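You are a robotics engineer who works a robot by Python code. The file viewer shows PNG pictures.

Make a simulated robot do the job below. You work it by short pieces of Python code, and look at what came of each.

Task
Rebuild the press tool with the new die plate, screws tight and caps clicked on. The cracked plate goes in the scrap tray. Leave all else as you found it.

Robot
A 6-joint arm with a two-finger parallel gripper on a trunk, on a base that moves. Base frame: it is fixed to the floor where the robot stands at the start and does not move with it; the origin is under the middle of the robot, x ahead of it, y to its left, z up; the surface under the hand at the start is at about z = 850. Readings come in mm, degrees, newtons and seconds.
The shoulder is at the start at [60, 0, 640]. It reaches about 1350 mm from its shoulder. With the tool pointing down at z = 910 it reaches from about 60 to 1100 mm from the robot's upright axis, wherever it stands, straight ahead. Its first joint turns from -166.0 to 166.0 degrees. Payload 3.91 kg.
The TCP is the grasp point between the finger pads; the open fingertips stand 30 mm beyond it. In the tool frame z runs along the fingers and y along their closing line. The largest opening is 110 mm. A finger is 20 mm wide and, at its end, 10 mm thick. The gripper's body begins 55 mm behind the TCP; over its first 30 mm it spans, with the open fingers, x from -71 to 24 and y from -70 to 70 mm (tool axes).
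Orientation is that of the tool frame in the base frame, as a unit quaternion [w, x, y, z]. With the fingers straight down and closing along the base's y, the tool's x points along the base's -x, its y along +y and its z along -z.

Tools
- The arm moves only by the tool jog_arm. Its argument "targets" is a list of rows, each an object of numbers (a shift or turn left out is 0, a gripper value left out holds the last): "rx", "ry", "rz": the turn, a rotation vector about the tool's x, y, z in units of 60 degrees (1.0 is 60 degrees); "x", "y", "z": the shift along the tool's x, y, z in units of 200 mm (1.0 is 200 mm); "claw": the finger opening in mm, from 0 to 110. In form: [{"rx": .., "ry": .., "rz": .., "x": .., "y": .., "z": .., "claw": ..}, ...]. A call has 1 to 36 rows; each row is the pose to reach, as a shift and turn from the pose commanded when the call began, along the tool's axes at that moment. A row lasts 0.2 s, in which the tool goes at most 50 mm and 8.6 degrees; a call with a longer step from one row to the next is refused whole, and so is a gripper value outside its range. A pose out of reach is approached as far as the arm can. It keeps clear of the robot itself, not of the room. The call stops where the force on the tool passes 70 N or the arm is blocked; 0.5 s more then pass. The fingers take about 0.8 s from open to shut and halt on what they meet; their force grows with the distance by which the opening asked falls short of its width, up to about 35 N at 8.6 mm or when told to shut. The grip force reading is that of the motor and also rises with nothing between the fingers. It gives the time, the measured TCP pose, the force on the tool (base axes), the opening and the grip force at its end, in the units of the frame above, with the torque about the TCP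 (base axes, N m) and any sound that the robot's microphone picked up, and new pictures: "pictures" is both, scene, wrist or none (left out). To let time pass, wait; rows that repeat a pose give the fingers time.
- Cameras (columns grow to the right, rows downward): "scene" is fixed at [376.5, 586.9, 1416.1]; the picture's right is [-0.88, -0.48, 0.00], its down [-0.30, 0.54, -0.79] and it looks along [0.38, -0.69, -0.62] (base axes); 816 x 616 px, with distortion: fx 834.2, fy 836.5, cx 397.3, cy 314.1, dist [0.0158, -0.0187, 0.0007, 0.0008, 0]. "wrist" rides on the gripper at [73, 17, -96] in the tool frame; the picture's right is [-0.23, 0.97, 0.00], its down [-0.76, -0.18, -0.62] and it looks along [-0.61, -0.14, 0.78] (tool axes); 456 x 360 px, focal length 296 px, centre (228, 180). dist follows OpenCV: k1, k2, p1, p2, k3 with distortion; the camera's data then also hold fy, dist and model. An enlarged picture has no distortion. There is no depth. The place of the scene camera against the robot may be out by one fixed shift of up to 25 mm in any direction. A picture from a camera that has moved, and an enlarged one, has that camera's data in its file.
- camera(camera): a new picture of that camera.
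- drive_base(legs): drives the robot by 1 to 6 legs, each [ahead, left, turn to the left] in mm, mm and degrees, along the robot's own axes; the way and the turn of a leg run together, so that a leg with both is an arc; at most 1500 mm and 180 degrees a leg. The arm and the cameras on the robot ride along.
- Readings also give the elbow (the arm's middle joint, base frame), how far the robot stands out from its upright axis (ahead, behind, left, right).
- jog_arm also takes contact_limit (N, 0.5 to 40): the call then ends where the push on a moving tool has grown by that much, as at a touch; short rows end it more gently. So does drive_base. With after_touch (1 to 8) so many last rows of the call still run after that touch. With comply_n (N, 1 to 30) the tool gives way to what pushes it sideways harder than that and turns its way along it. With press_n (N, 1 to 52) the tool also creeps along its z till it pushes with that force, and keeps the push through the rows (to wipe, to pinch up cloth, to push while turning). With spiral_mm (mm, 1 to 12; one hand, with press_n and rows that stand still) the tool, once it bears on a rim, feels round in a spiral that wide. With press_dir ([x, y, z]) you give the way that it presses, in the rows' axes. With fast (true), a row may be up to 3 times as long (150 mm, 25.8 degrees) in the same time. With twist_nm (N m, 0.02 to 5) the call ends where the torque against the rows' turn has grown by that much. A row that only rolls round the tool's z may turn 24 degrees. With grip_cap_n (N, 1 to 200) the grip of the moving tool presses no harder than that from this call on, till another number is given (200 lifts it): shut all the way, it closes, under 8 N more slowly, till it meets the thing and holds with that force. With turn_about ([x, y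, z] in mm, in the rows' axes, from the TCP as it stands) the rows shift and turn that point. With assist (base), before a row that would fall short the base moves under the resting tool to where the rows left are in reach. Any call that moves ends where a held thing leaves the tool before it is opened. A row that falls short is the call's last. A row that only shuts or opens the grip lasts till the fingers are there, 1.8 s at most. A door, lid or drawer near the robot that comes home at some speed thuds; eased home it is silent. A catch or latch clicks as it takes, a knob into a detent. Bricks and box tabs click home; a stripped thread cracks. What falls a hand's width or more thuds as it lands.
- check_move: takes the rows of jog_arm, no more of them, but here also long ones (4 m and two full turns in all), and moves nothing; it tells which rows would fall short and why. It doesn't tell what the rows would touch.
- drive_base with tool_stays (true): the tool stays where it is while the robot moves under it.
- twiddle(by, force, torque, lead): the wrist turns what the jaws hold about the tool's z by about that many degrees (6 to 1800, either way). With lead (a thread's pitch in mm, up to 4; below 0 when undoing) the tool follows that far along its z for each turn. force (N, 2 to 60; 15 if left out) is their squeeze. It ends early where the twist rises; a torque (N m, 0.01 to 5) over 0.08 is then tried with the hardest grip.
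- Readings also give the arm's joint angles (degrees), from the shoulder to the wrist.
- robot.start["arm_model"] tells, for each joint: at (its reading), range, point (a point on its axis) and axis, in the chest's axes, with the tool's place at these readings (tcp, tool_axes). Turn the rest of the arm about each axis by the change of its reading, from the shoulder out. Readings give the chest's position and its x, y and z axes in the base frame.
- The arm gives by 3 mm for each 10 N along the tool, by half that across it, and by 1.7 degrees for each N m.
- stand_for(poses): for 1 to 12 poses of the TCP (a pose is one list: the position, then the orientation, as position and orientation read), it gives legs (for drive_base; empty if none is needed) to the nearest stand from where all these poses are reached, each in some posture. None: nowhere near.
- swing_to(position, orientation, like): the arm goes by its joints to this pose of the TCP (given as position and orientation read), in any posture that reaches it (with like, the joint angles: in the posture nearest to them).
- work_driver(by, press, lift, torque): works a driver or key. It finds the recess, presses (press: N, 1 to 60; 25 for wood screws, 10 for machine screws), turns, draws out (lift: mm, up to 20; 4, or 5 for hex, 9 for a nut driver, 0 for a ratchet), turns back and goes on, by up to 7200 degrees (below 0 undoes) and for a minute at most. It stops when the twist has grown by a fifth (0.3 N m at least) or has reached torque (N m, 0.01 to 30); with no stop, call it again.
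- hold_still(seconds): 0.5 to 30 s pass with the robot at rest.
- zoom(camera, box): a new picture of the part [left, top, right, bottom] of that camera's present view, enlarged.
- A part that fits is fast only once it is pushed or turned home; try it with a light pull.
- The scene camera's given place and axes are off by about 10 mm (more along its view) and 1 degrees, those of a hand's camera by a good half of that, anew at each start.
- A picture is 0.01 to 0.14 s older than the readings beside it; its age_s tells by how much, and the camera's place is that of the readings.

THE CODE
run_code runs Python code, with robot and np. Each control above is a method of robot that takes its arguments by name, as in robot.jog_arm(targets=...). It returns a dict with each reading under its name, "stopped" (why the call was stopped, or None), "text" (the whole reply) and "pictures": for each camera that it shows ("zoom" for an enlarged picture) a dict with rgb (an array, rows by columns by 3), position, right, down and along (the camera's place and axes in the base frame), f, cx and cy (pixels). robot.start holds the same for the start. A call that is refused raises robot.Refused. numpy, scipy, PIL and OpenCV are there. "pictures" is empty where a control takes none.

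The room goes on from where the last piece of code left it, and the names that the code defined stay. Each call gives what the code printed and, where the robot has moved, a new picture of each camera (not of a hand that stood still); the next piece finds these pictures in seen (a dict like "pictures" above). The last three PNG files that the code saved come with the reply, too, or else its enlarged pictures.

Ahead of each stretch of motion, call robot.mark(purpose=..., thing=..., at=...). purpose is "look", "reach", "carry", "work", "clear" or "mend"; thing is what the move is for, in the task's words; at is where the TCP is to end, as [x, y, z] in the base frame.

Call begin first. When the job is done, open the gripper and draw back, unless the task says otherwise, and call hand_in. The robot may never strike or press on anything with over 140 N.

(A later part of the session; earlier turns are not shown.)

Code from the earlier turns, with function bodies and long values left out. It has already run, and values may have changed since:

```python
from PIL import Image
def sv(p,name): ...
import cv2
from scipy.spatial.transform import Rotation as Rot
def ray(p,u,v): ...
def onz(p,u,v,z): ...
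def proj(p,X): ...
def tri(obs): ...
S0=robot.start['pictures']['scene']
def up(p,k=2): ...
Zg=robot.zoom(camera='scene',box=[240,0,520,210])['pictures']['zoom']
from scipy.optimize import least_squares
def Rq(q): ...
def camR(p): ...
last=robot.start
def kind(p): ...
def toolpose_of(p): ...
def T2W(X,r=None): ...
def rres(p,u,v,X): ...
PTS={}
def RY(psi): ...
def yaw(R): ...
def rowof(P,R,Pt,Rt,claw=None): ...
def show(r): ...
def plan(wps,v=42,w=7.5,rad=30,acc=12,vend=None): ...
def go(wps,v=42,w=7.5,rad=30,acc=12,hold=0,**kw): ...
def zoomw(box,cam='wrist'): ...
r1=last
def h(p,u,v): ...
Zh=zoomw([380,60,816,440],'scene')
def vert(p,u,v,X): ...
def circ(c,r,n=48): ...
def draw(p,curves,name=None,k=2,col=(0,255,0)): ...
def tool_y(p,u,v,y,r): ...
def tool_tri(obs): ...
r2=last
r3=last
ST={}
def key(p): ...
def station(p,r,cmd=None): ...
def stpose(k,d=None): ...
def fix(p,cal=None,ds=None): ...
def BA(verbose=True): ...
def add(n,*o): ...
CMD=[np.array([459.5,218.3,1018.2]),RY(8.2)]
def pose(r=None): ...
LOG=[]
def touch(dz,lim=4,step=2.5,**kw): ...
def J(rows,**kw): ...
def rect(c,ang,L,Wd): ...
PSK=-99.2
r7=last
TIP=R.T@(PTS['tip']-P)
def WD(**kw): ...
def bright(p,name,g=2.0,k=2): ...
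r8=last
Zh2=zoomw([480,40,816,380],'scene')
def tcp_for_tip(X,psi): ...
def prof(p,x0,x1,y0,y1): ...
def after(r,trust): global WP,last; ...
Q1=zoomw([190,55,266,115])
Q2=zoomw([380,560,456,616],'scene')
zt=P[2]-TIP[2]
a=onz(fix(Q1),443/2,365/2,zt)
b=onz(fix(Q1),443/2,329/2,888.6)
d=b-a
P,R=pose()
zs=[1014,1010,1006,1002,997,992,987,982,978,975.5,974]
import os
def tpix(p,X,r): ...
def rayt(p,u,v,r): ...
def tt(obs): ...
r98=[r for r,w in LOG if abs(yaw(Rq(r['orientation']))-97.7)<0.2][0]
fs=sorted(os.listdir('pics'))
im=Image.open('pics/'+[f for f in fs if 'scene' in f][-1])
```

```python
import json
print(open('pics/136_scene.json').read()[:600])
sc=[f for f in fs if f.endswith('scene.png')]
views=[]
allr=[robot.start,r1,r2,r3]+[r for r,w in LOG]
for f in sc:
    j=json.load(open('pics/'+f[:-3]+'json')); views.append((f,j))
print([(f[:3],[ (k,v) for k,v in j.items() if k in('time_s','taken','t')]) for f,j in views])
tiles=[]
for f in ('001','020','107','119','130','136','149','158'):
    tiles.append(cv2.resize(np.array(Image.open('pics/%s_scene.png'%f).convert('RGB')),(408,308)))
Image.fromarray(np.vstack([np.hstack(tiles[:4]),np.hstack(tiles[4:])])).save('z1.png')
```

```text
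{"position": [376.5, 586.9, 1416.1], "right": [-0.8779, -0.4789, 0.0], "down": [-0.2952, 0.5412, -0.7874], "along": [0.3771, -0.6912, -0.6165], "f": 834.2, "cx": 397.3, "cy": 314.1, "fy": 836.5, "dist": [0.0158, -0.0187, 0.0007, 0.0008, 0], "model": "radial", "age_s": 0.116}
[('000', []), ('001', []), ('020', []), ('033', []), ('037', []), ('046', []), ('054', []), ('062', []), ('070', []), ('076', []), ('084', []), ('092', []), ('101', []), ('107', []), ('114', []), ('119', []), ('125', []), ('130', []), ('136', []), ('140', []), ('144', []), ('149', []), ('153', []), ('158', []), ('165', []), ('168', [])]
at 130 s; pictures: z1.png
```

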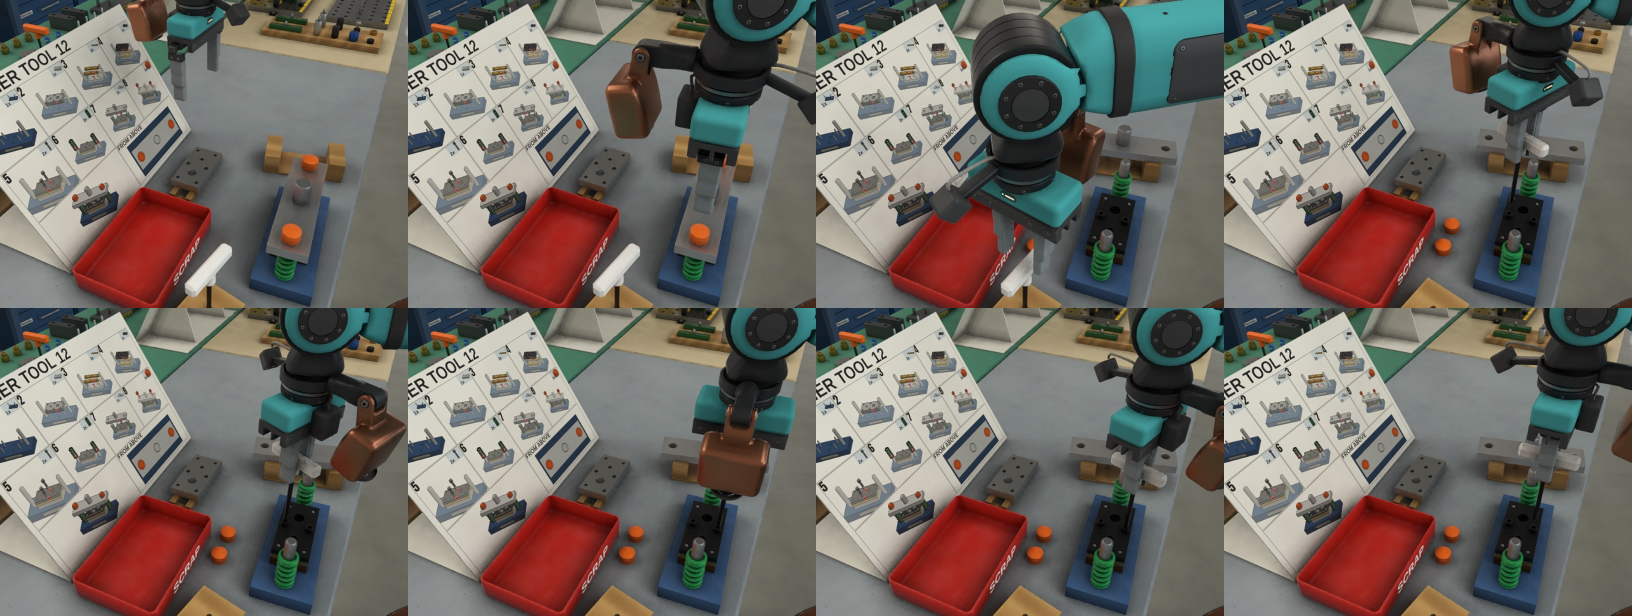

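```python
from scipy.spatial import ConvexHull
sil=[(Zh,r1,[(134,195),(140,172),(313,245),(290,310),(265,345),(175,349),(160,320),(195,108)]),
     (Zh2,r8,[(531,485),(545,435),(600,368),(795,350),(802,375),(620,553),(600,548),(750,470)]),
     (S0,r98,[(580,335),(590,255),(715,265),(721,280),(703,368),(690,375),(585,352)]),
     (S0,r7,[(452,100),(490,186),(460,178),(525,180)]),
     (Zg,robot.start,[(42,45),(88,228),(105,241),(175,240),(278,130)])]
def boxpts(x,rr=6):
    cx,cz,a,b,c,t=x; Rm=Rot.from_euler('y',t,degrees=True).as_matrix()
    core=np.array([[i*(a/2-rr),j*(b/2-rr),k*(c/2-rr)] for i in(-1,1) for j in(-1,1) for k in(-1,1)])
    sp=np.array([[i,j,k] for i in(-1,0,1) for j in(-1,0,1) for k in(-1,0,1) if (i,j,k)!=(0,0,0)],float); sp/=np.linalg.norm(sp,axis=1)[:,None]
    return (core[:,None]+rr*sp[None]).reshape(-1,3)@Rm.T+[cx,0,cz]
def projm(q,X):
    X=X-q['position']; z=X@q['along']; return np.c_[q['f']*(X@q['right'])/z+q['cx'],q.get('fy',q['f'])*(X@q['down'])/z+q['cy']],z.mean()
def resb(x):
    B=boxpts(x); o=[]
    for p,r,pts in sil:
        P,R=pose(r); q=fix(p); uv,z=projm(q,B@R.T+P); H=ConvexHull(uv).equations
        o+=list((np.array(pts)@H[:,:2].T+H[:,2]).max(axis=1)*z/q['f'])
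    return np.array(o)
best=min((least_squares(resb,[-88,-75,35,70,65,t],diff_step=1e-3) for t in (-20,1,20)),key=lambda s:s.cost)
print(best.x,np.abs(best.fun).max(),best.fun); HB=boxpts(best.x)
print(HB.min(0),HB.max(0)); 
xz=HB[:,[0,2]]; print(xz[ConvexHull(xz).vertices])
```

```text
[-93.2 -70.6  38.5  64.5  60.5  14.8] 5.145263597464813 [-3.4 -0.6  1.1  2.9  1.7  0.7 -1.3  1.  -1.9  0.7 -3.3  1.3  1.5  0.9
 -1.8  5.1 -1.   1.7  0.3  0.7  3.  -1.4 -2.6 -0.3 -2.1 -1.1  2.9  0.4
  0.8 -0.5  0.4 -3.3]
[-118.1  -32.3 -103.2] [-68.4  32.3 -38. ]
[[-105.7  -42.2]
 [-118.1  -89.1]
 [-117.4  -93.6]
 [-113.8  -96.4]
 [ -88.1 -103.2]
 [ -83.6 -102.6]
 [ -80.8  -98.9]
 [ -68.4  -52.1]
 [ -69.   -47.5]
 [ -72.7  -44.8]
 [ -98.3  -38. ]
 [-102.9  -38.6]]
at 130 s; pictures: none, as the robot has not moved
```

```python
im=np.array(Image.open('pics/136_scene.png').convert('RGB')); 
Image.fromarray(cv2.resize(im[330:410,570:710],None,fx=7,fy=7,interpolation=cv2.INTER_CUBIC)).save('z1.png')
sl=[(Zh2,r8,[(636,549),(655,552),(680,545),(695,528),(697,510)]),(S0,r98,[(606,372),(615,380),(634,385),(655,381),(666,375)]),(Zg,robot.start,[(140,243),(190,238),(235,222),(251,205)])]
def lens(x):
    cx,cz,rad=x; a=np.linspace(0,2*np.pi,60); Rm=Rot.from_euler('y',best.x[5],degrees=True).as_matrix()
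    return np.c_[rad*np.cos(a),rad*np.sin(a),0*a]@Rm.T+[cx,0,cz]
def resl(x):
    B=lens(x); o=[]
    for p,r,pts in sl:
        P,R=pose(r); q=fix(p); uv,z=projm(q,B@R.T+P); H=ConvexHull(uv).equations
        o+=list((np.array(pts)@H[:,:2].T+H[:,2]).max(axis=1)*z/q['f'])
    return np.array(o)
s=least_squares(resl,[-88,-35,16],diff_step=1e-3); print(s.x,s.fun); LB=lens(s.x); print(LB.min(0),LB.max(0))
P,R=pose(r8); draw(Zh2,[LB@R.T+P]+[np.array([a,a+0.3])@R.T+P for a in HB],'z2.png',1)
```

```text
[-88.4 -39.9  23.4] [-0.9 -0.1  0.3  1.   1.4  0.1  0.7  0.  -1.5 -1.9  0.7  1.5  1.4 -1. ]
[-110.9  -23.3  -45.9] [-65.8  23.3 -33.9]
at 130 s; pictures: z1.png, z2.png
```

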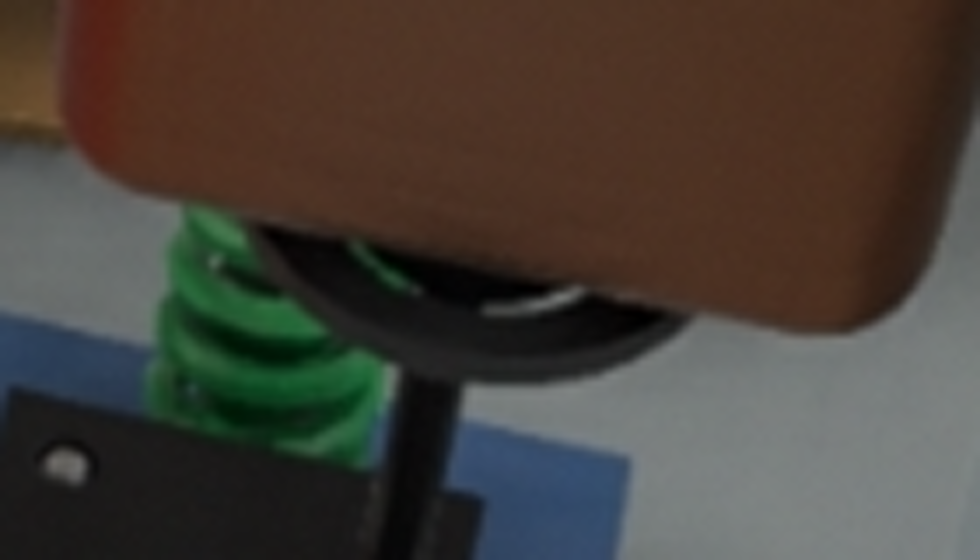

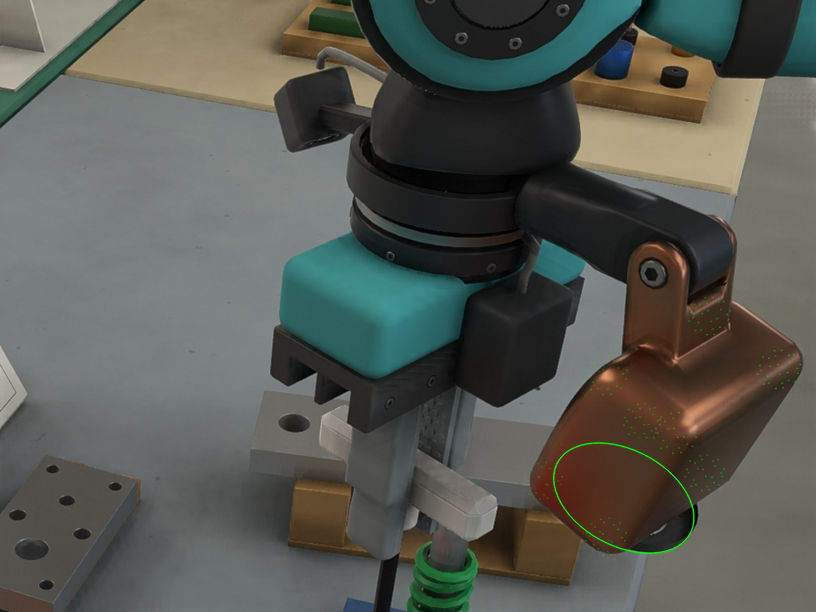

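```python
key_home=pose()
robot.mark(purpose='clear',thing='hex key',at=list(key_home[0]+[0,0,55]))
J([dict(claw=30)])
s1=PTS['scr+'].copy()
robot.mark(purpose='reach',thing='first screw',at=[s1[0],s1[1],941])
P=pose()[0]
go([(P+[0,0,70],PSK),((s1[0],s1[1],1040),-82,26),((s1[0],s1[1],962),-82)],rad=35)
R1=zoomw([180,100,280,180]); draw(R1,[circ([s1[0],s1[1],917.1],6.5),circ([*PTS['scr-'][:2],916.1],6.5)],'z1.png')
Rs=zoomw([530,300,730,500],'scene'); sv(Rs,'z2.png')
```

```text
t 130.1 P [525.4 326.3 975.6] yaw -99.3 tilt [-0.1  0.2] F [0.4, -0.3, -0.2] T [-0.01, 0.03, 0.01] open 30.4 grip 0.2 stop None
    mean force: [0.04, -0.15, 0.01] | joints allow a turn about the tool's z of: [30.0, -300.0]
    meas-cmd [ 0.4 -0.1  0.5] [0.06, 0.1, -0.07]
    cmd [524.9 325.9 974.7] yaw -99.3
t 133.0 P [489.  141.4 963.4] yaw -82.1 tilt [0.1 0.2] F [-0.2, 0.3, 0.1] T [0.02, 0.0, -0.02] open 26.1 grip 0.0 stop None
    joints allow a turn about the tool's z of: [70.0, -270.0]
    meas-cmd [-0.5  0.1  1.2] [0.23, -0.08, -0.17]
    cmd [489.  141.2 962.3] yaw -82.1
at 133 s; pictures: scene, wrist, z1.png, z2.png
```

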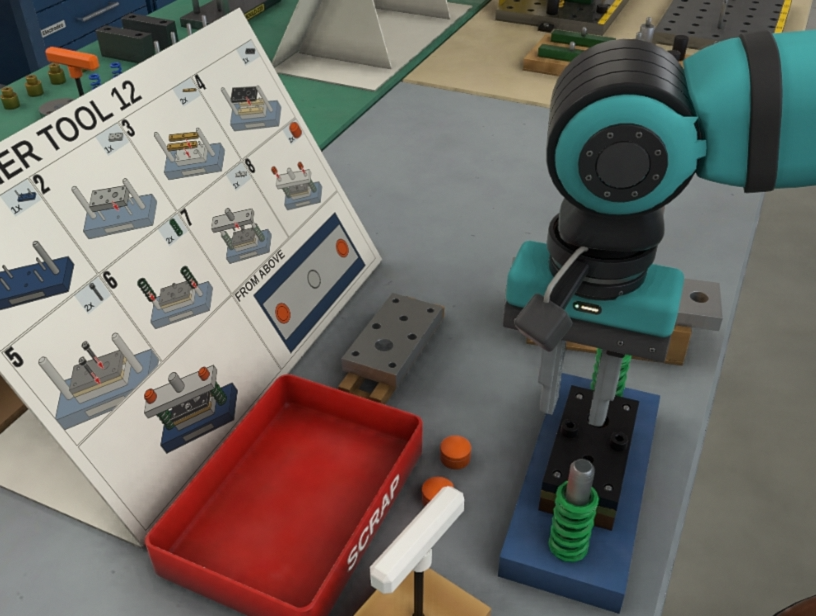

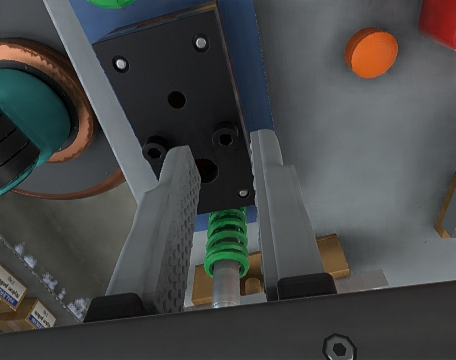

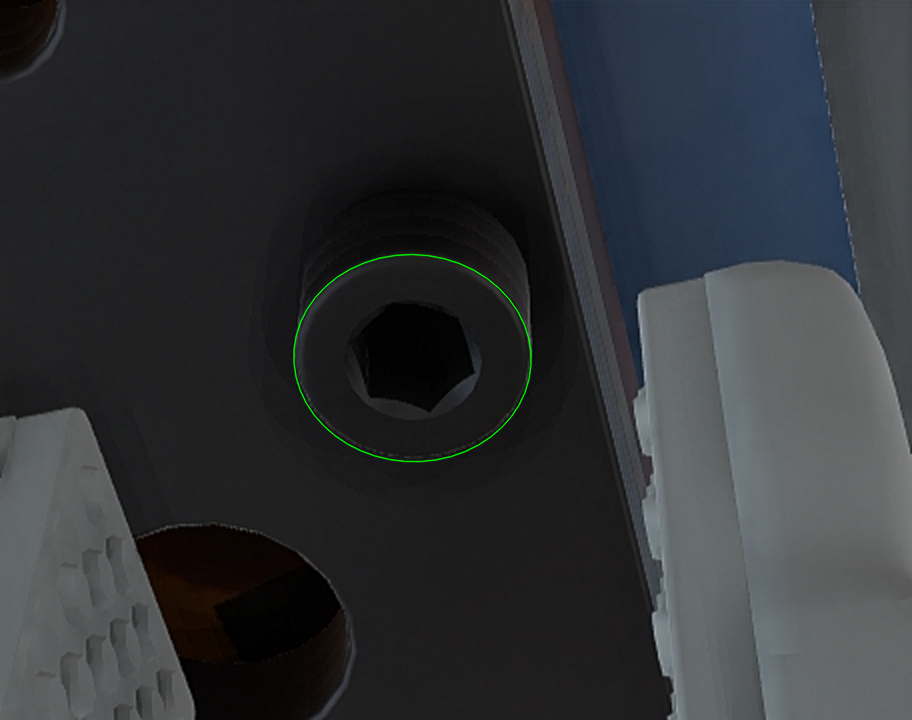

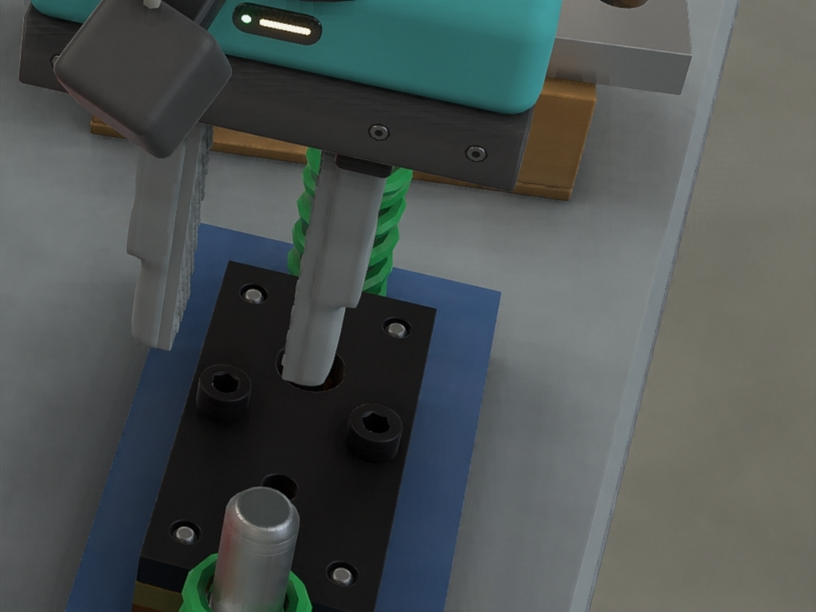

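```python
r9=last; W9=WP; R2=zoomw([80,0,260,142]); R3=zoomw([170,150,290,245])
go([((s1[0],s1[1],940.5),-82,22)],v=10,acc=5,contact_limit=8)
robot.mark(purpose='work',thing='first screw',at=[s1[0],s1[1],947])
def TW(**kw):
    r=robot.twiddle(**kw); show(r); after(r,False); print('   cmd',CMD[0],yaw(CMD[1])); return r
r=TW(by=-1800,force=15,lead=-1.25)
N2=zoomw([540,385,640,460],'scene'); bright(N2,'z2.png',2,1)
```

```text
t 134.4 P [489.4 141.3 941.9] yaw -82.1 tilt [-0.1  0.1] F [-0.3, -0.4, -0.2] T [0.0, 0.02, -0.03] open 22.5 grip 0.0 stop None
    joints allow a turn about the tool's z of: [70.0, -270.0]
    meas-cmd [-0.2  0.1  0.8] [0.13, 0.05, -0.11]
    cmd [489.1 141.2 940.8] yaw -82.0
t 203.2 P [490.5 139.8 950.4] yaw 168.9 tilt [-0.4  0.4] F [-0.3, 0.3, -0.1] T [0.01, 0.03, -0.01] open 12.2 grip 13.3 stop it has come off its thread and is still held
    fingers rolled: -1150.0 | strokes: 7 | stopped: it has come off its thread and is still held
   cmd [490.1 139.9 949.9] 168.8554386526339
at 203 s; pictures: scene, wrist, z2.png
```

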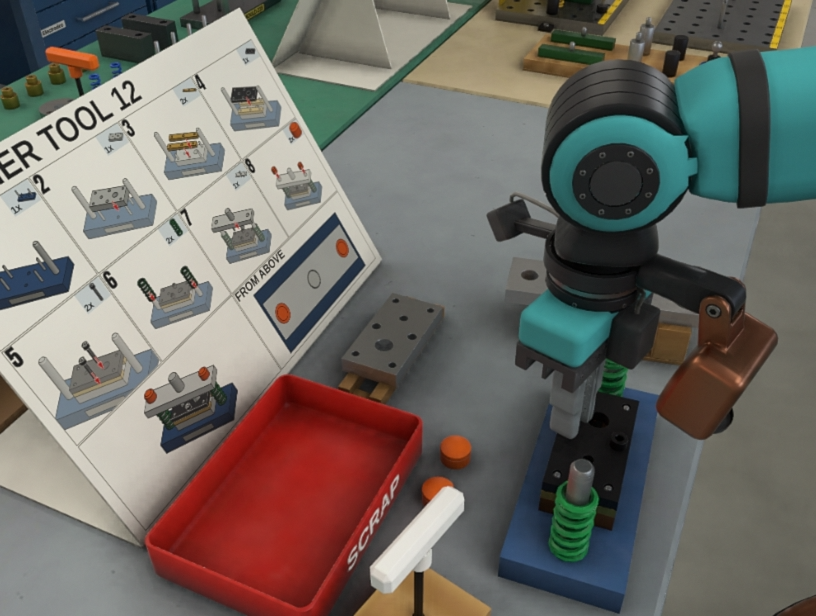

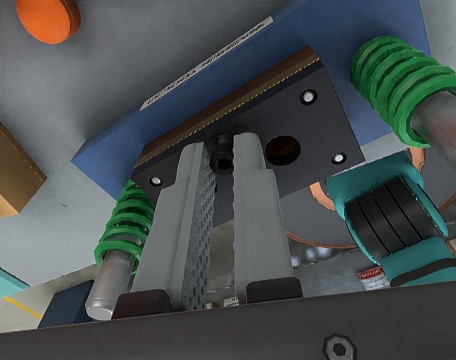

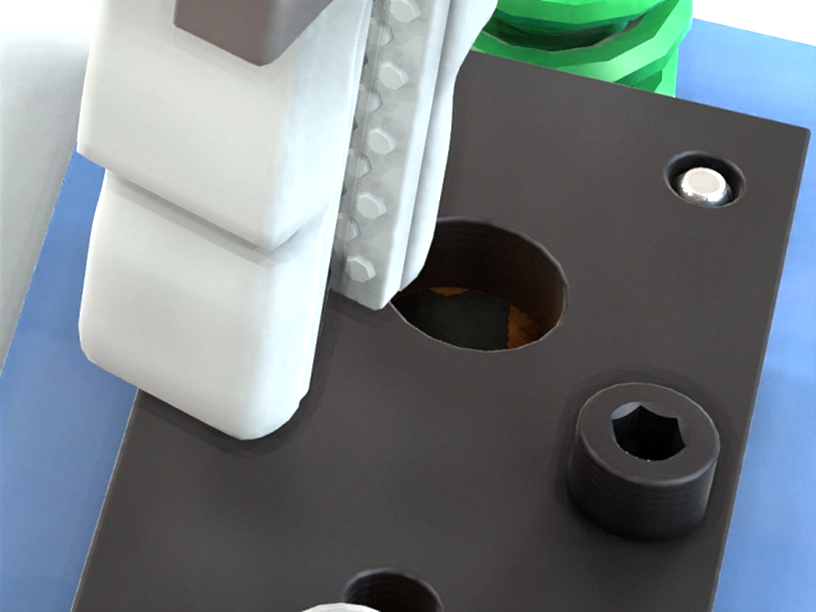

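```python
robot.mark(purpose='clear',thing='first screw',at=[s1[0],s1[1],962])
P,R=pose()
J([rowof(P,R,[489.3,140.9,P[2]-2],R),rowof(P,R,[489.2,141.1,P[2]-4],R),rowof(P,R,[489.2,141.1,P[2]-4],R,24),rowof(P,R,[489.2,141.1,P[2]-4],R,24)])
s2=PTS['scr-'].copy()
robot.mark(purpose='reach',thing='second screw',at=[s2[0],s2[1],940.5])
go([((489.2,141.1,968),165),((s2[0],s2[1],968),110),((s2[0],s2[1],956),104)],v=16,acc=6,rad=10)
R1=zoomw([150,100,290,210]); im=draw(R1,[circ([s1[0],s1[1],921],6.5),circ([*s2[:2],916.1],6.5)]); Image.fromarray(np.clip(im*1.8,0,255).astype(np.uint8)).save('z1.png')
```

```text
t 204.2 P [488.9 141.9 945.8] yaw 168.9 tilt [-0.7  0.4] F [0.0, 0.0, -0.1] T [0.01, -0.01, -0.02] open 24.6 grip 0.0 stop None
    mean force: [0.16, 0.13, -0.01] | joints allow a turn about the tool's z of: [320.0, -20.0]
    meas-cmd [-1.   1.  -0.3] [-0.04, 0.15, 0.04]
    cmd [488.9 141.4 945.8] yaw 168.9
t 207.0 P [452.6 135.7 956.3] yaw 104.1 tilt [ 0.1 -0.1] F [0.3, -0.2, 0.9] T [-0.04, 0.01, 0.0] open 24.6 grip 0.0 stop None
    joints allow a turn about the tool's z of: [250.0, -80.0]
    meas-cmd [-0.  -0.3  0.4] [-0.12, -0.05, 0.1]
    cmd [451.7 135.7 956.1] yaw 104.0
at 207 s; pictures: scene, wrist, z1.png
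```

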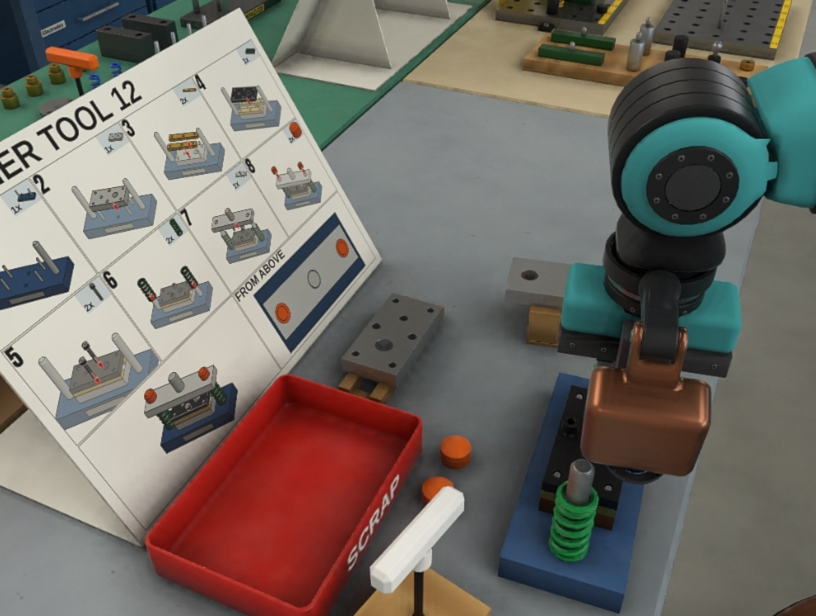

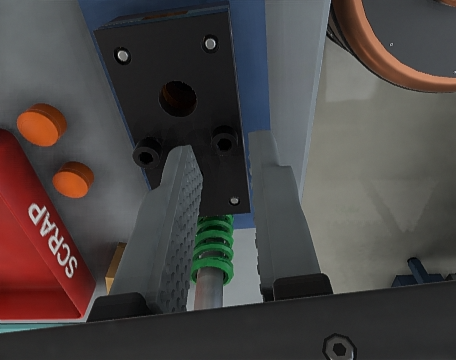

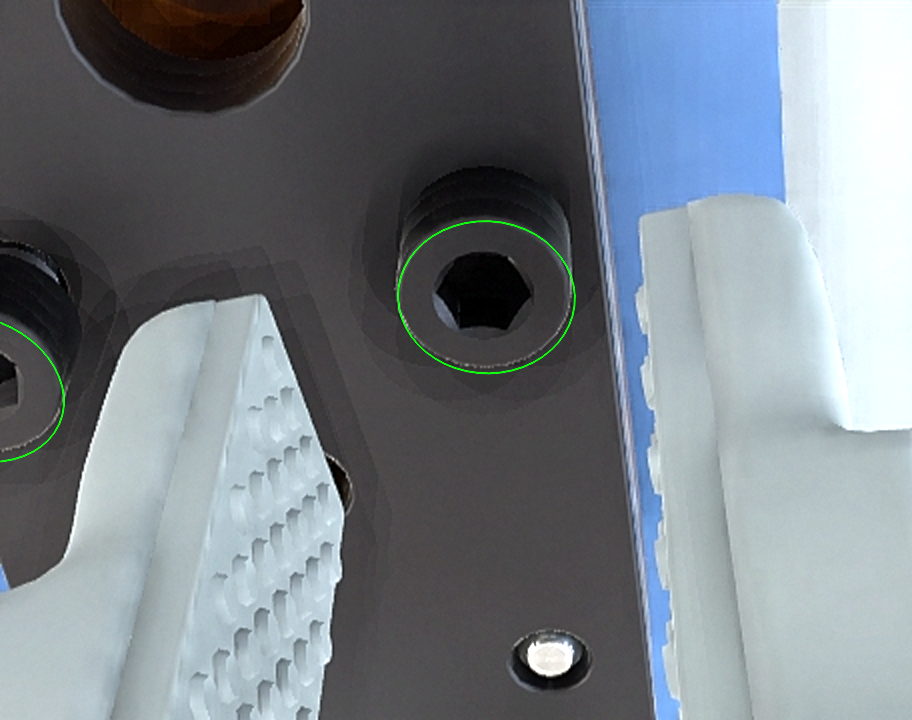

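```python
go([((s2[0]+0.2,s2[1]-0.3,940.3),104,22)],v=10,acc=5,contact_limit=8)
robot.mark(purpose='work',thing='second screw',at=[s2[0],s2[1],948])
r=TW(by=-1800,force=15,lead=-1.25)
```

```text
t 208.2 P [451.8 137.1 939.9] yaw 104.1 tilt [-0.1 -0.1] F [-0.4, 0.4, -0.3] T [-0.01, 0.03, 0.0] open 21.2 grip 0.1 stop None
    joints allow a turn about the tool's z of: [250.0, -80.0]
    meas-cmd [-0.3  1.  -0.6] [-0.12, 0.06, 0.14]
    cmd [451.8 135.8 940.1] yaw 104.0
t 273.9 P [451.4 135.4 943.2] yaw 165.2 tilt [-0.4  0.7] F [0.5, -0.5, -0.5] T [0.01, 0.04, -0.01] open 20.9 grip 0.0 stop None
    mean force: [-0.11, -0.06, -0.16] | fingers rolled: -960.0 | strokes: 6
   cmd [451.2 134.6 943. ] 165.08618960343563
at 274 s; pictures: scene, wrist
```

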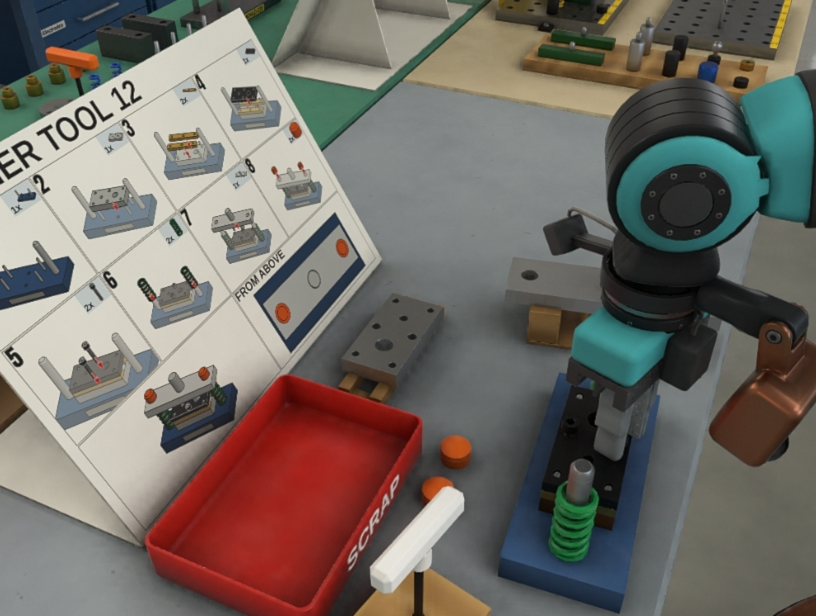

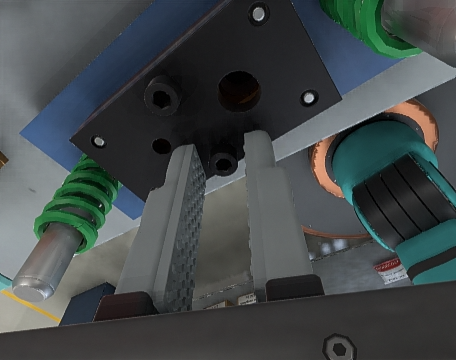

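```python
r=TW(by=-1080,force=15,lead=-1.25)
```

```text
t 311.9 P [450.5 135.1 950.2] yaw 165.5 tilt [-0.8  0.8] F [0.1, 0.3, 0.0] T [0.01, -0.03, 0.01] open 12.0 grip 12.8 stop it has come off its thread and is still held
    fingers rolled: -540.0 | strokes: 4 | stopped: it has come off its thread and is still held
   cmd [450.5 135.2 949.7] 165.49504256692933
at 312 s; pictures: scene, wrist
```

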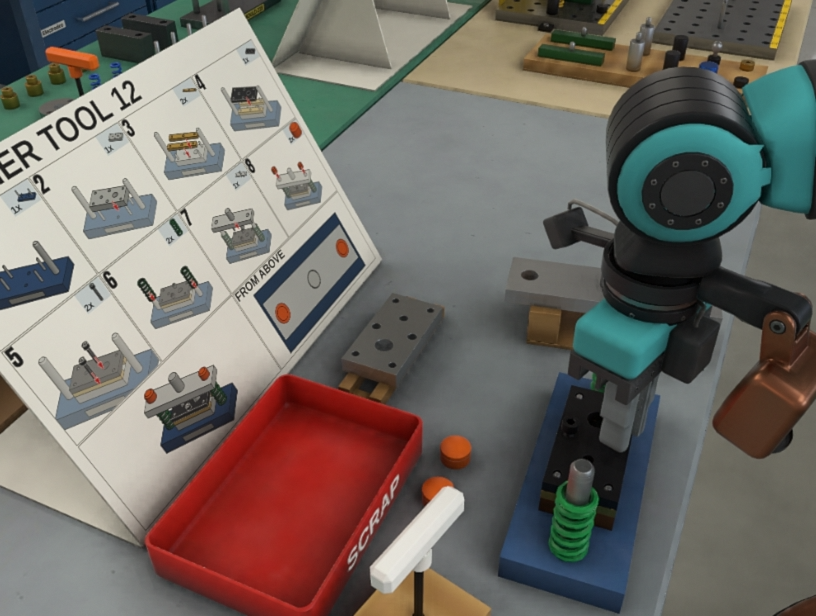

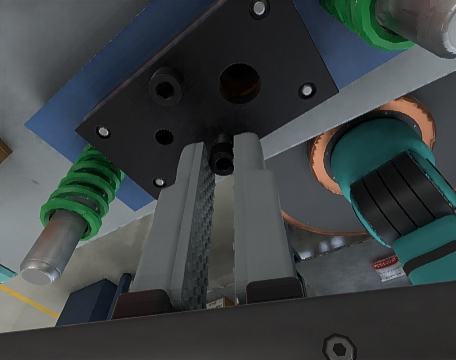

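```python
def RT(psi,th): return RY(psi)@Rot.from_euler('y',-th,degrees=True).as_matrix()
pins=np.array([PTS[k] for k in ('pin_f-','pin_f+','pin_n+','pin_n-')]); PC=pins.mean(0)
dv=(pins[2]+pins[3]-pins[0]-pins[1]); AX=np.degrees(np.arctan2(dv[1],dv[0])); print(PC,AX,np.linalg.norm(dv[:2])/2,(PTS['scr+']+PTS['scr-'])/2)
def grasp_pose(c,psi,th,ztip,ztop):
    """TCP so that the pads' patch is centred on c along the part's length"""
    R=RT(psi,th); xs,zs=np.meshgrid(np.linspace(-10,10,41),np.linspace(0,30,121))
    W=np.c_[xs.ravel(),0*xs.ravel(),zs.ravel()]@R.T; W0_=R@np.array([0,0,30.]); z=W[:,2]-W0_[2]+ztip
    m=W[z<ztop].mean(0); return np.array([c[0]-m[0],c[1]-m[1],ztip-W0_[2]]),R
def clear(P,R):
    """least gap between housing envelope and the post tops"""
    env=np.array([[x,y,-29] for x in np.arange(-112,-69,2.) for y in np.arange(-20,21,2.)]+[[x,y,-47+(-69-x)*0.26] for x in np.arange(-105,-68,2.) for y in np.arange(-32,33,2.)]+[[24,y,z] for y in np.arange(-58,59,4.) for z in np.arange(-95,-54,4.)])@R.T+P
    o=[]
    for c in (PTS['postN'],2*PC-PTS['postN']):
        dr=np.maximum(np.linalg.norm(env[:,:2]-c[:2],axis=1)-8,0); dz=np.maximum(env[:,2]-962.6,0); o.append(np.hypot(dr,dz).min())
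    return np.round(o,1)
gS,RS=grasp_pose(PC,AX,10,901.5,907.4); print(gS,clear(gS,RS))
robot.mark(purpose='clear',thing='second screw',at=[s2[0],s2[1],965])
P,R=pose()
J([rowof(P,R,[451.2,135.5,P[2]-2],R),rowof(P,R,[451.5,135.6,P[2]-4],R),rowof(P,R,[451.5,135.6,P[2]-4],R,24),rowof(P,R,[451.5,135.6,P[2]-4],R,24)])
robot.mark(purpose='reach',thing='stripper plate',at=list(gS))
go([((451.5,135.6,972),160),((gS[0],gS[1],972),RT(AX+6,8),74),(gS+[0,0,22],RS)],v=16,acc=6,rad=10)
def plate_curves(c,ang,z,holes=True,flip=1):
    d=np.array([np.cos(np.radians(ang)),np.sin(np.radians(ang)),0]); n=np.array([d[1],-d[0],0]); c=np.array([c[0],c[1],z])
    cur=[rect(c,ang,110,56)]
    if holes: cur+=[circ(c+44*i*d+19*j*n,3.7) for i in(-1,1) for j in(-1,1)]
    return cur
U1=zoomw([90,0,370,220]); im=draw(U1,plate_curves(PC,AX,907.4)); Image.fromarray(np.clip(im*1.5,0,255).astype(np.uint8)).save('z1.png')
```

```text
[470.6 138.3 907.3] 98.12420650052388 87.87377852188254 [470.4 138.5 916. ]
[471.1 134.6 931. ] [11.1 39.8]
t 312.9 P [452.3 135.  945.9] yaw 165.5 tilt [-0.9  0.8] F [0.2, 0.5, -0.7] T [-0.04, -0.01, -0.01] open 23.5 grip 0.2 stop None
    mean force: [0.26, 0.26, -0.08] | joints allow a turn about the tool's z of: [320.0, -20.0]
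    meas-cmd [ 0.5 -0.5  0.3] [-0.01, 0.11, -0.0]
    cmd [451.7 135.5 945.8] yaw 165.5
t 315.9 P [472.8 134.5 953.6] yaw 98.2 tilt [-1.1  9.9] F [-0.9, -0.5, 0.4] T [0.0, 0.01, -0.01] open 73.6 grip 0.1 stop None
    joints allow a turn about the tool's z of: [260.0, -80.0]
    meas-cmd [ 0.8 -0.2  0.7] [0.01, -0.33, 0.13]
    cmd [471.3 134.6 953.3] yaw 98.2
at 316 s; pictures: scene, wrist, z1.png
```

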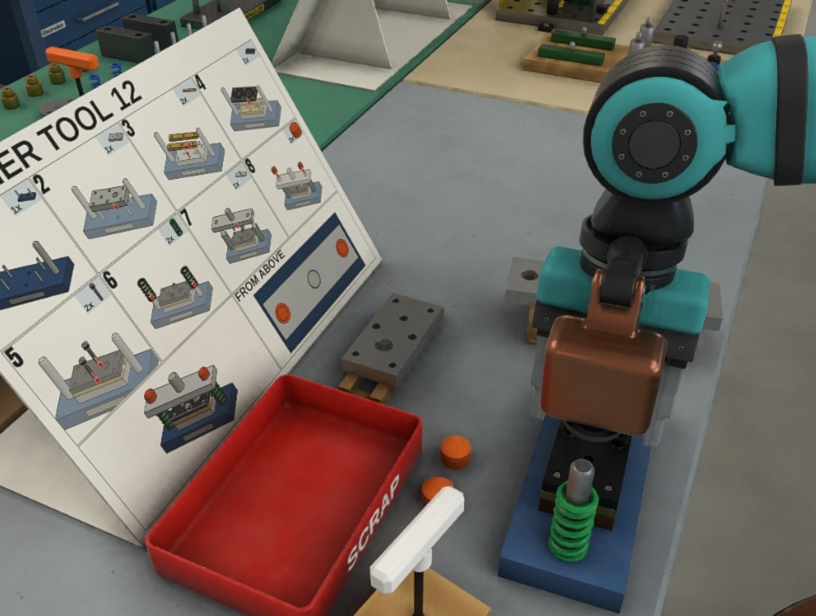

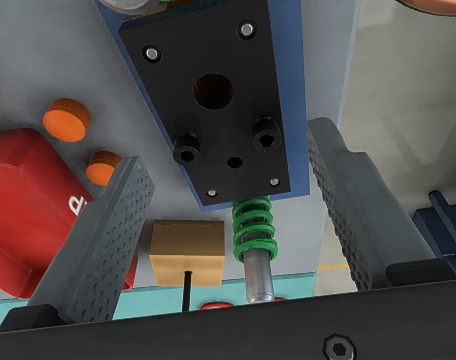

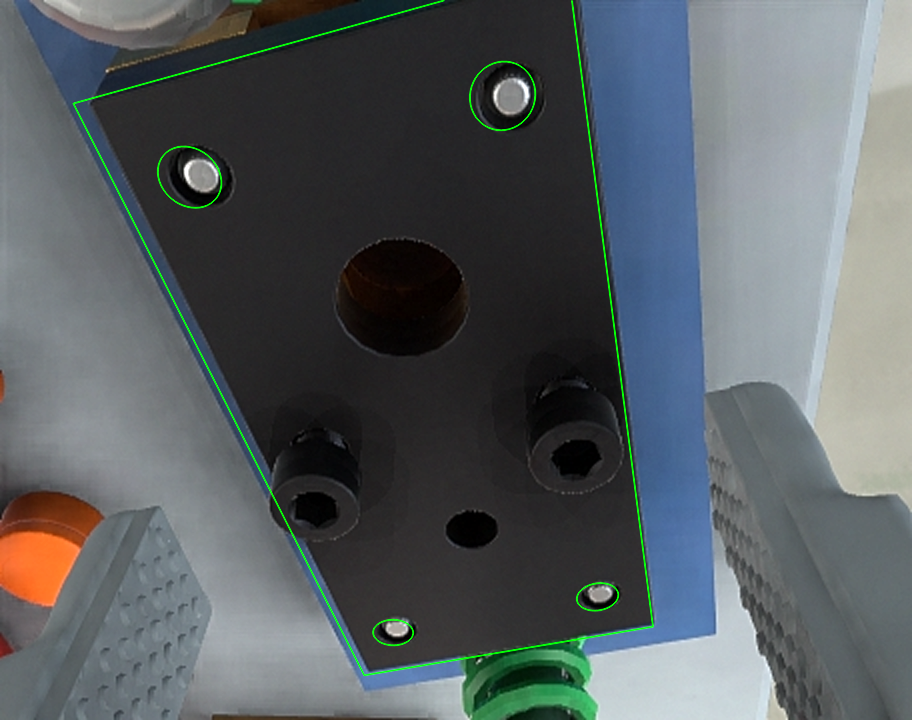

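```python
add('pin_f+',h(U1,201,175)); add('pin_f-',h(U1,511,96)); add('pin_n+',h(U1,396,628)); add('pin_n-',h(U1,600,594))
add('str_f+',h(U1,90,103)); add('str_n+',h(U1,368,671)); add('str_n-',h(U1,654,625))
BA(False)
def press_frame():
    global PC,AX
    pins=np.array([PTS[k] for k in ('pin_f-','pin_f+','pin_n+','pin_n-')]); PC=pins.mean(0)
    dv=(pins[2]+pins[3]-pins[0]-pins[1]); AX=np.degrees(np.arctan2(dv[1],dv[0])); print('press',PC,round(AX,2),np.linalg.norm(dv[:2])/2,np.linalg.norm(pins[0]-pins[1]))
press_frame(); print(ST[key(U1)][2], PTS['str_n-'],PTS['b_n-'],PTS['postN'])
def adopt(p,g=0.8):
    P,R=stpose(key(p)); CMD[0]=CMD[0]+g*(P-CMD[0]); CMD[1]=Rot.from_rotvec(g*Rot.from_matrix(R@CMD[1].T).as_rotvec()).as_matrix()@CMD[1]
adopt(U1)
ZS=PTS['str_n-'][2]
gS,RS=grasp_pose(PC,AX,10,ZS-5.9,ZS); print(gS)
go([(gS+[0,0,10],RS,70),(gS,RS,70)],v=10,acc=5,contact_limit=8)
J([dict(claw=0)])
str_on=pose(); U2=zoomw([90,20,370,240]); bright(U2,'z1.png',1.5)
U3=zoomw([520,400,680,540],'scene'); bright(U3,'z2.png',1.5,1)
```

```text
wrist [ 3.61 -7.98 10.7   0.71 -0.81 -0.12] [0.37 0.28 0.41 0.08 0.1  0.09]
scene [-12.92  27.29   9.53  -0.36  -0.48   0.65] [1.08 1.12 1.05 0.09 0.09 0.08]
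press [470.4 138.2 907.1] 98.05 87.84313719426868 38.00650489855604
[ 0.6 -0.1  0.4 -0.  -0.   0. ] [435.2 188.6 907.3] [411.3 235.4 874.3] [458.9 217.6 962.5]
[470.9 134.5 931. ]
t 317.4 P [471.1 134.4 930. ] yaw 98.2 tilt [-1.2  9.9] F [0.1, 0.5, -0.5] T [0.0, 0.02, 0.01] open 69.3 grip 0.1 stop None
    joints allow a turn about the tool's z of: [260.0, -80.0]
    meas-cmd [-0.5  0.  -0.9] [0.04, -0.19, 0.17]
    cmd [470.8 134.5 930.7] yaw 98.1
t 318.3 P [471.2 134.6 930.1] yaw 98.0 tilt [-1.2  9.9] F [0.1, 0.9, -0.5] T [-0.17, -0.03, -0.02] open 56.1 grip 34.9 stop None
    mean force: [-0.35, 0.25, 0.48] | joints allow a turn about the tool's z of: [260.0, -80.0]
    meas-cmd [-0.1  0.  -0.4] [0.01, -0.16, -0.16]
    cmd [470.7 134.5 930.5] yaw 98.1
at 318 s; pictures: scene, wrist, z1.png, z2.png
```

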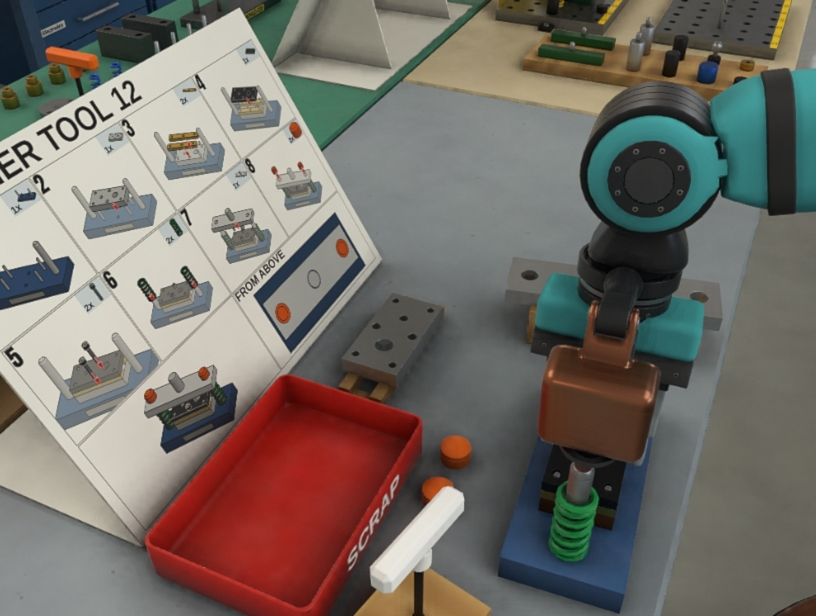

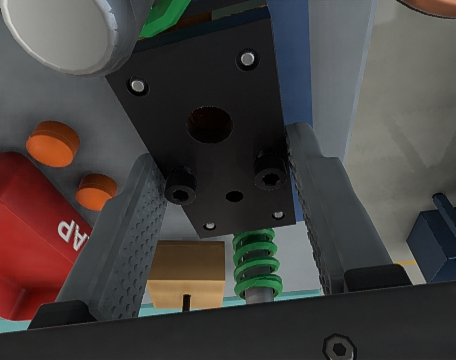

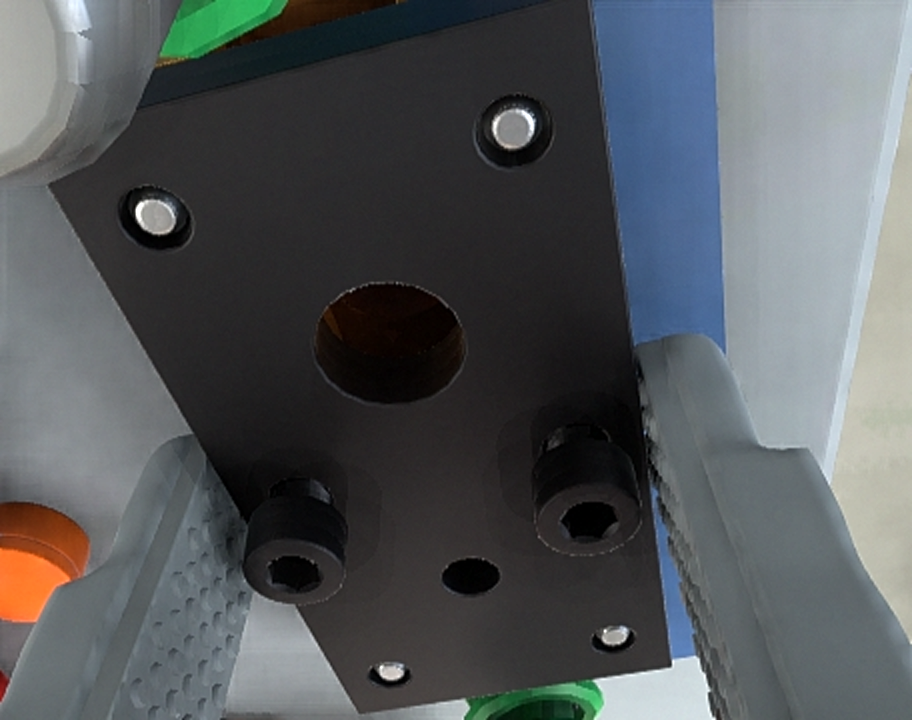

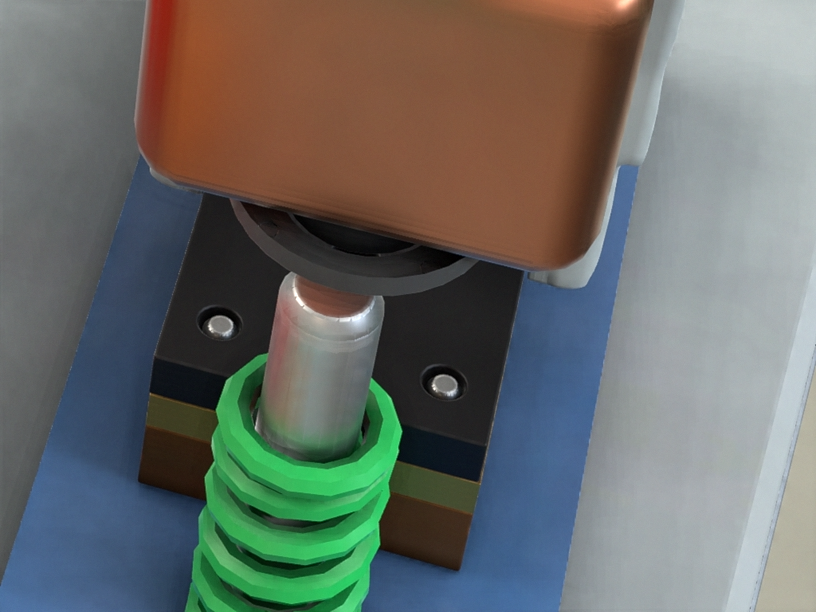

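```python
robot.mark(purpose='carry',thing='stripper plate',at=[685,-115,874])
P,R=pose()
r=J([rowof(P,R,P+[0,0,z],R) for z in (2,5,9,13,18,23,28,33,38,43,48)],contact_limit=15)
U4=zoomw([90,0,370,220]); bright(U4,'z1.png',1.5)
U5=zoomw([520,400,680,540],'scene'); bright(U5,'z2.png',1.5,1)
```

```text
t 319.9 P [471.2 134.7 934.6] yaw 98.0 tilt [-1.2 10. ] F [-0.7, 0.6, -4.5] T [-0.05, -0.01, 0.0] open 56.1 grip 34.9 stop stopped in row 5: the force on the tool changed by as much as was asked; the commanded pose now lies on the row's line, as far along as the tool got
    joints allow a turn about the tool's z of: [260.0, -80.0]
    cmd [470.7 134.5 934.3] yaw 98.1
at 320 s; pictures: scene, wrist, z1.png, z2.png
```

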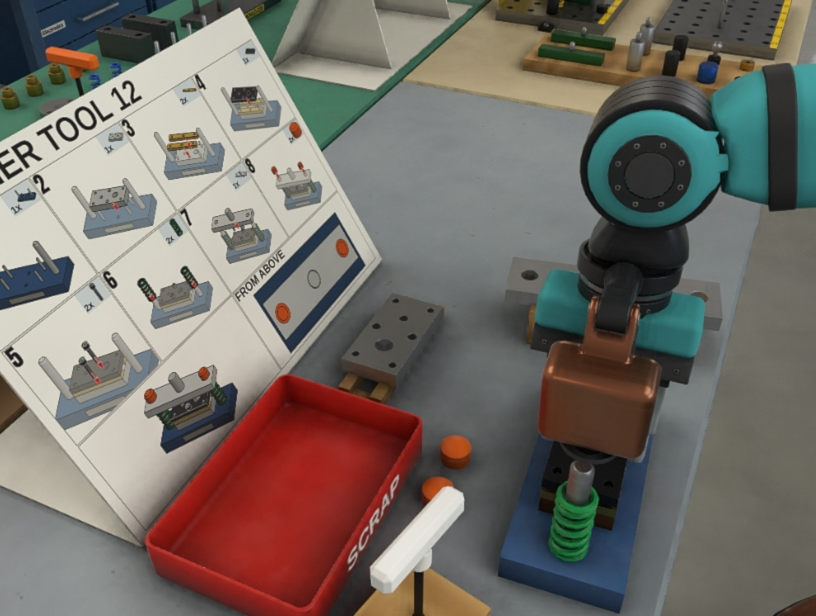

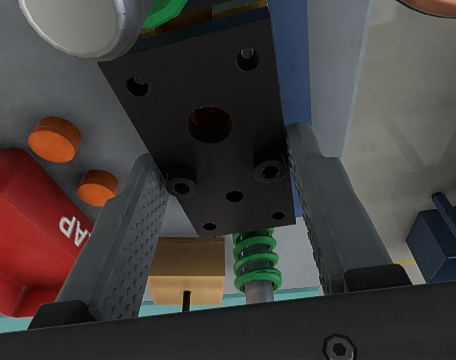

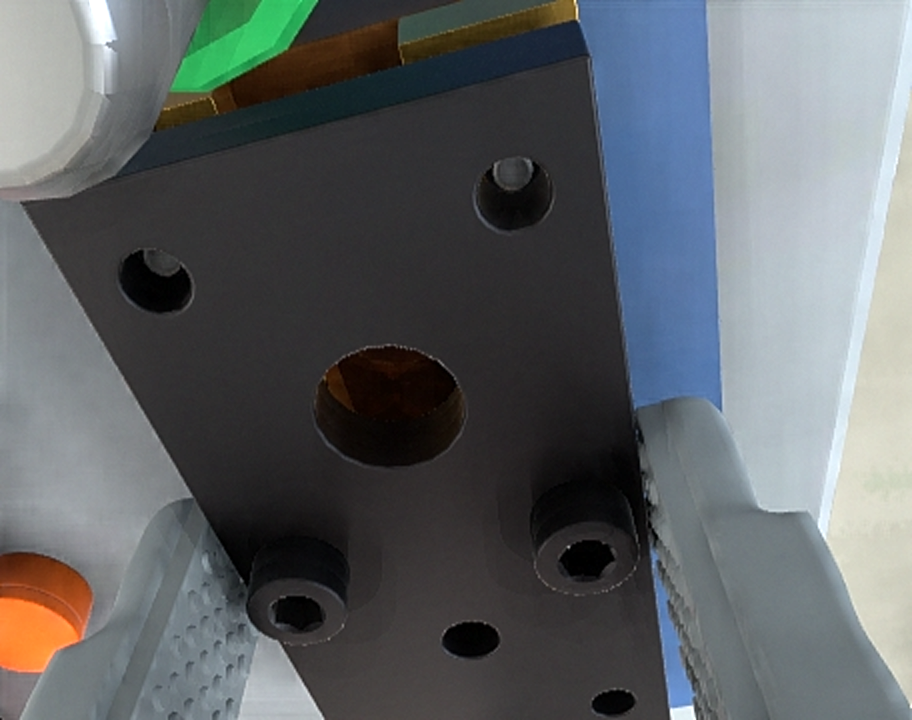

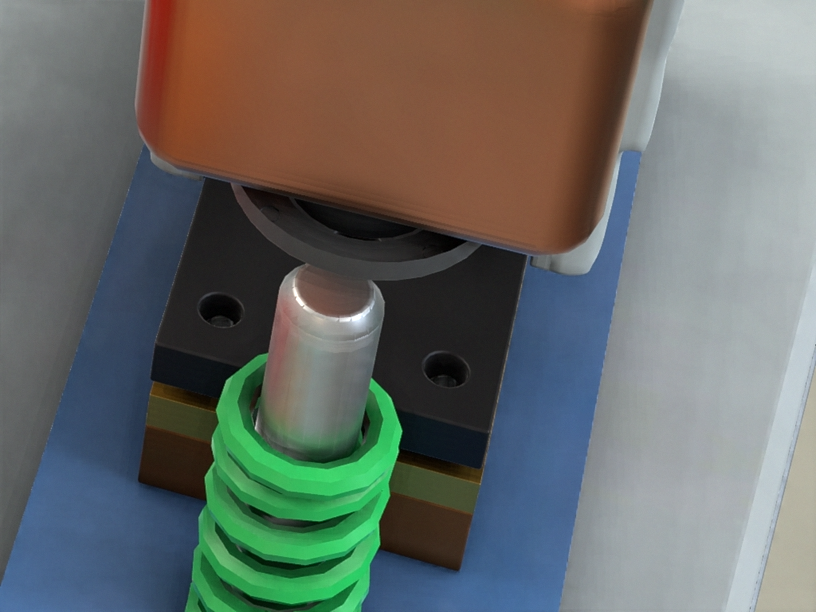

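```python
for nm,p,uv in (('U1',U1,((315,508),(575,458))),('U2',U2,((295,571),(588,519))),('U4',U4,((297,611),(586,558)))):
    print(nm,[vert(p,u/2,v/2,PTS[k]) for (u,v),k in zip(uv,('scr+','scr-'))])
for nm,p,uv in (('U1',U1,(402,296)),('U2',U2,(391,342)),('U4',U4,(391,405))):
    d=np.array([np.cos(np.radians(AX)),np.sin(np.radians(AX)),0]); print(nm,'big hole',vert(p,uv[0]/2,uv[1]/2,PC-22*d))
V1=zoomw([155,135,300,225]); bright(V1,'z1.png',3)
print(last['text'])
```

```text
U1 [array([489. , 141.1, 919.5]), array([451.7, 135.8, 919.8])]
U2 [array([488.9, 141.2, 919.9]), array([451.6, 135.8, 920.1])]
U4 [array([489. , 141.2, 919.8]), array([451.4, 135.7, 919.8])]
U1 big hole [473.3 116.4 906.4]
U2 big hole [473.2 116.4 907.1]
U4 big hole [473.3 116.4 910.9]
time_s: 319.9
position: [471.2, 134.7, 934.6]
orientation: [-0.059, 0.752, -0.653, -0.065]
ft_force: [-0.7, 0.6, -4.5]
wrist_torque: [-0.05, -0.01, 0.0]
opening: 56.1
grasp_force: 34.9
joint angles: [-13.6, -15.9, 0.0, 119.6, 10.2, 75.3, -87.0]
elbow: [-53.8, -27.5, 1224.1]
joints allow a turn about the tool's z of: [260.0, -80.0]
robot x, y, heading: [-0.3, -3.5, -0.2]
stands out: [532.0, 305.0, 305.0, 305.0]
chest position: [61.8, 0.6, 639.5]
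chest axes: [[1.0, 0.0, -0.0018], [0.0, 1.0, -0.0003], [0.0018, 0.0003, 1.0]]
at 320 s; pictures: z1.png
```

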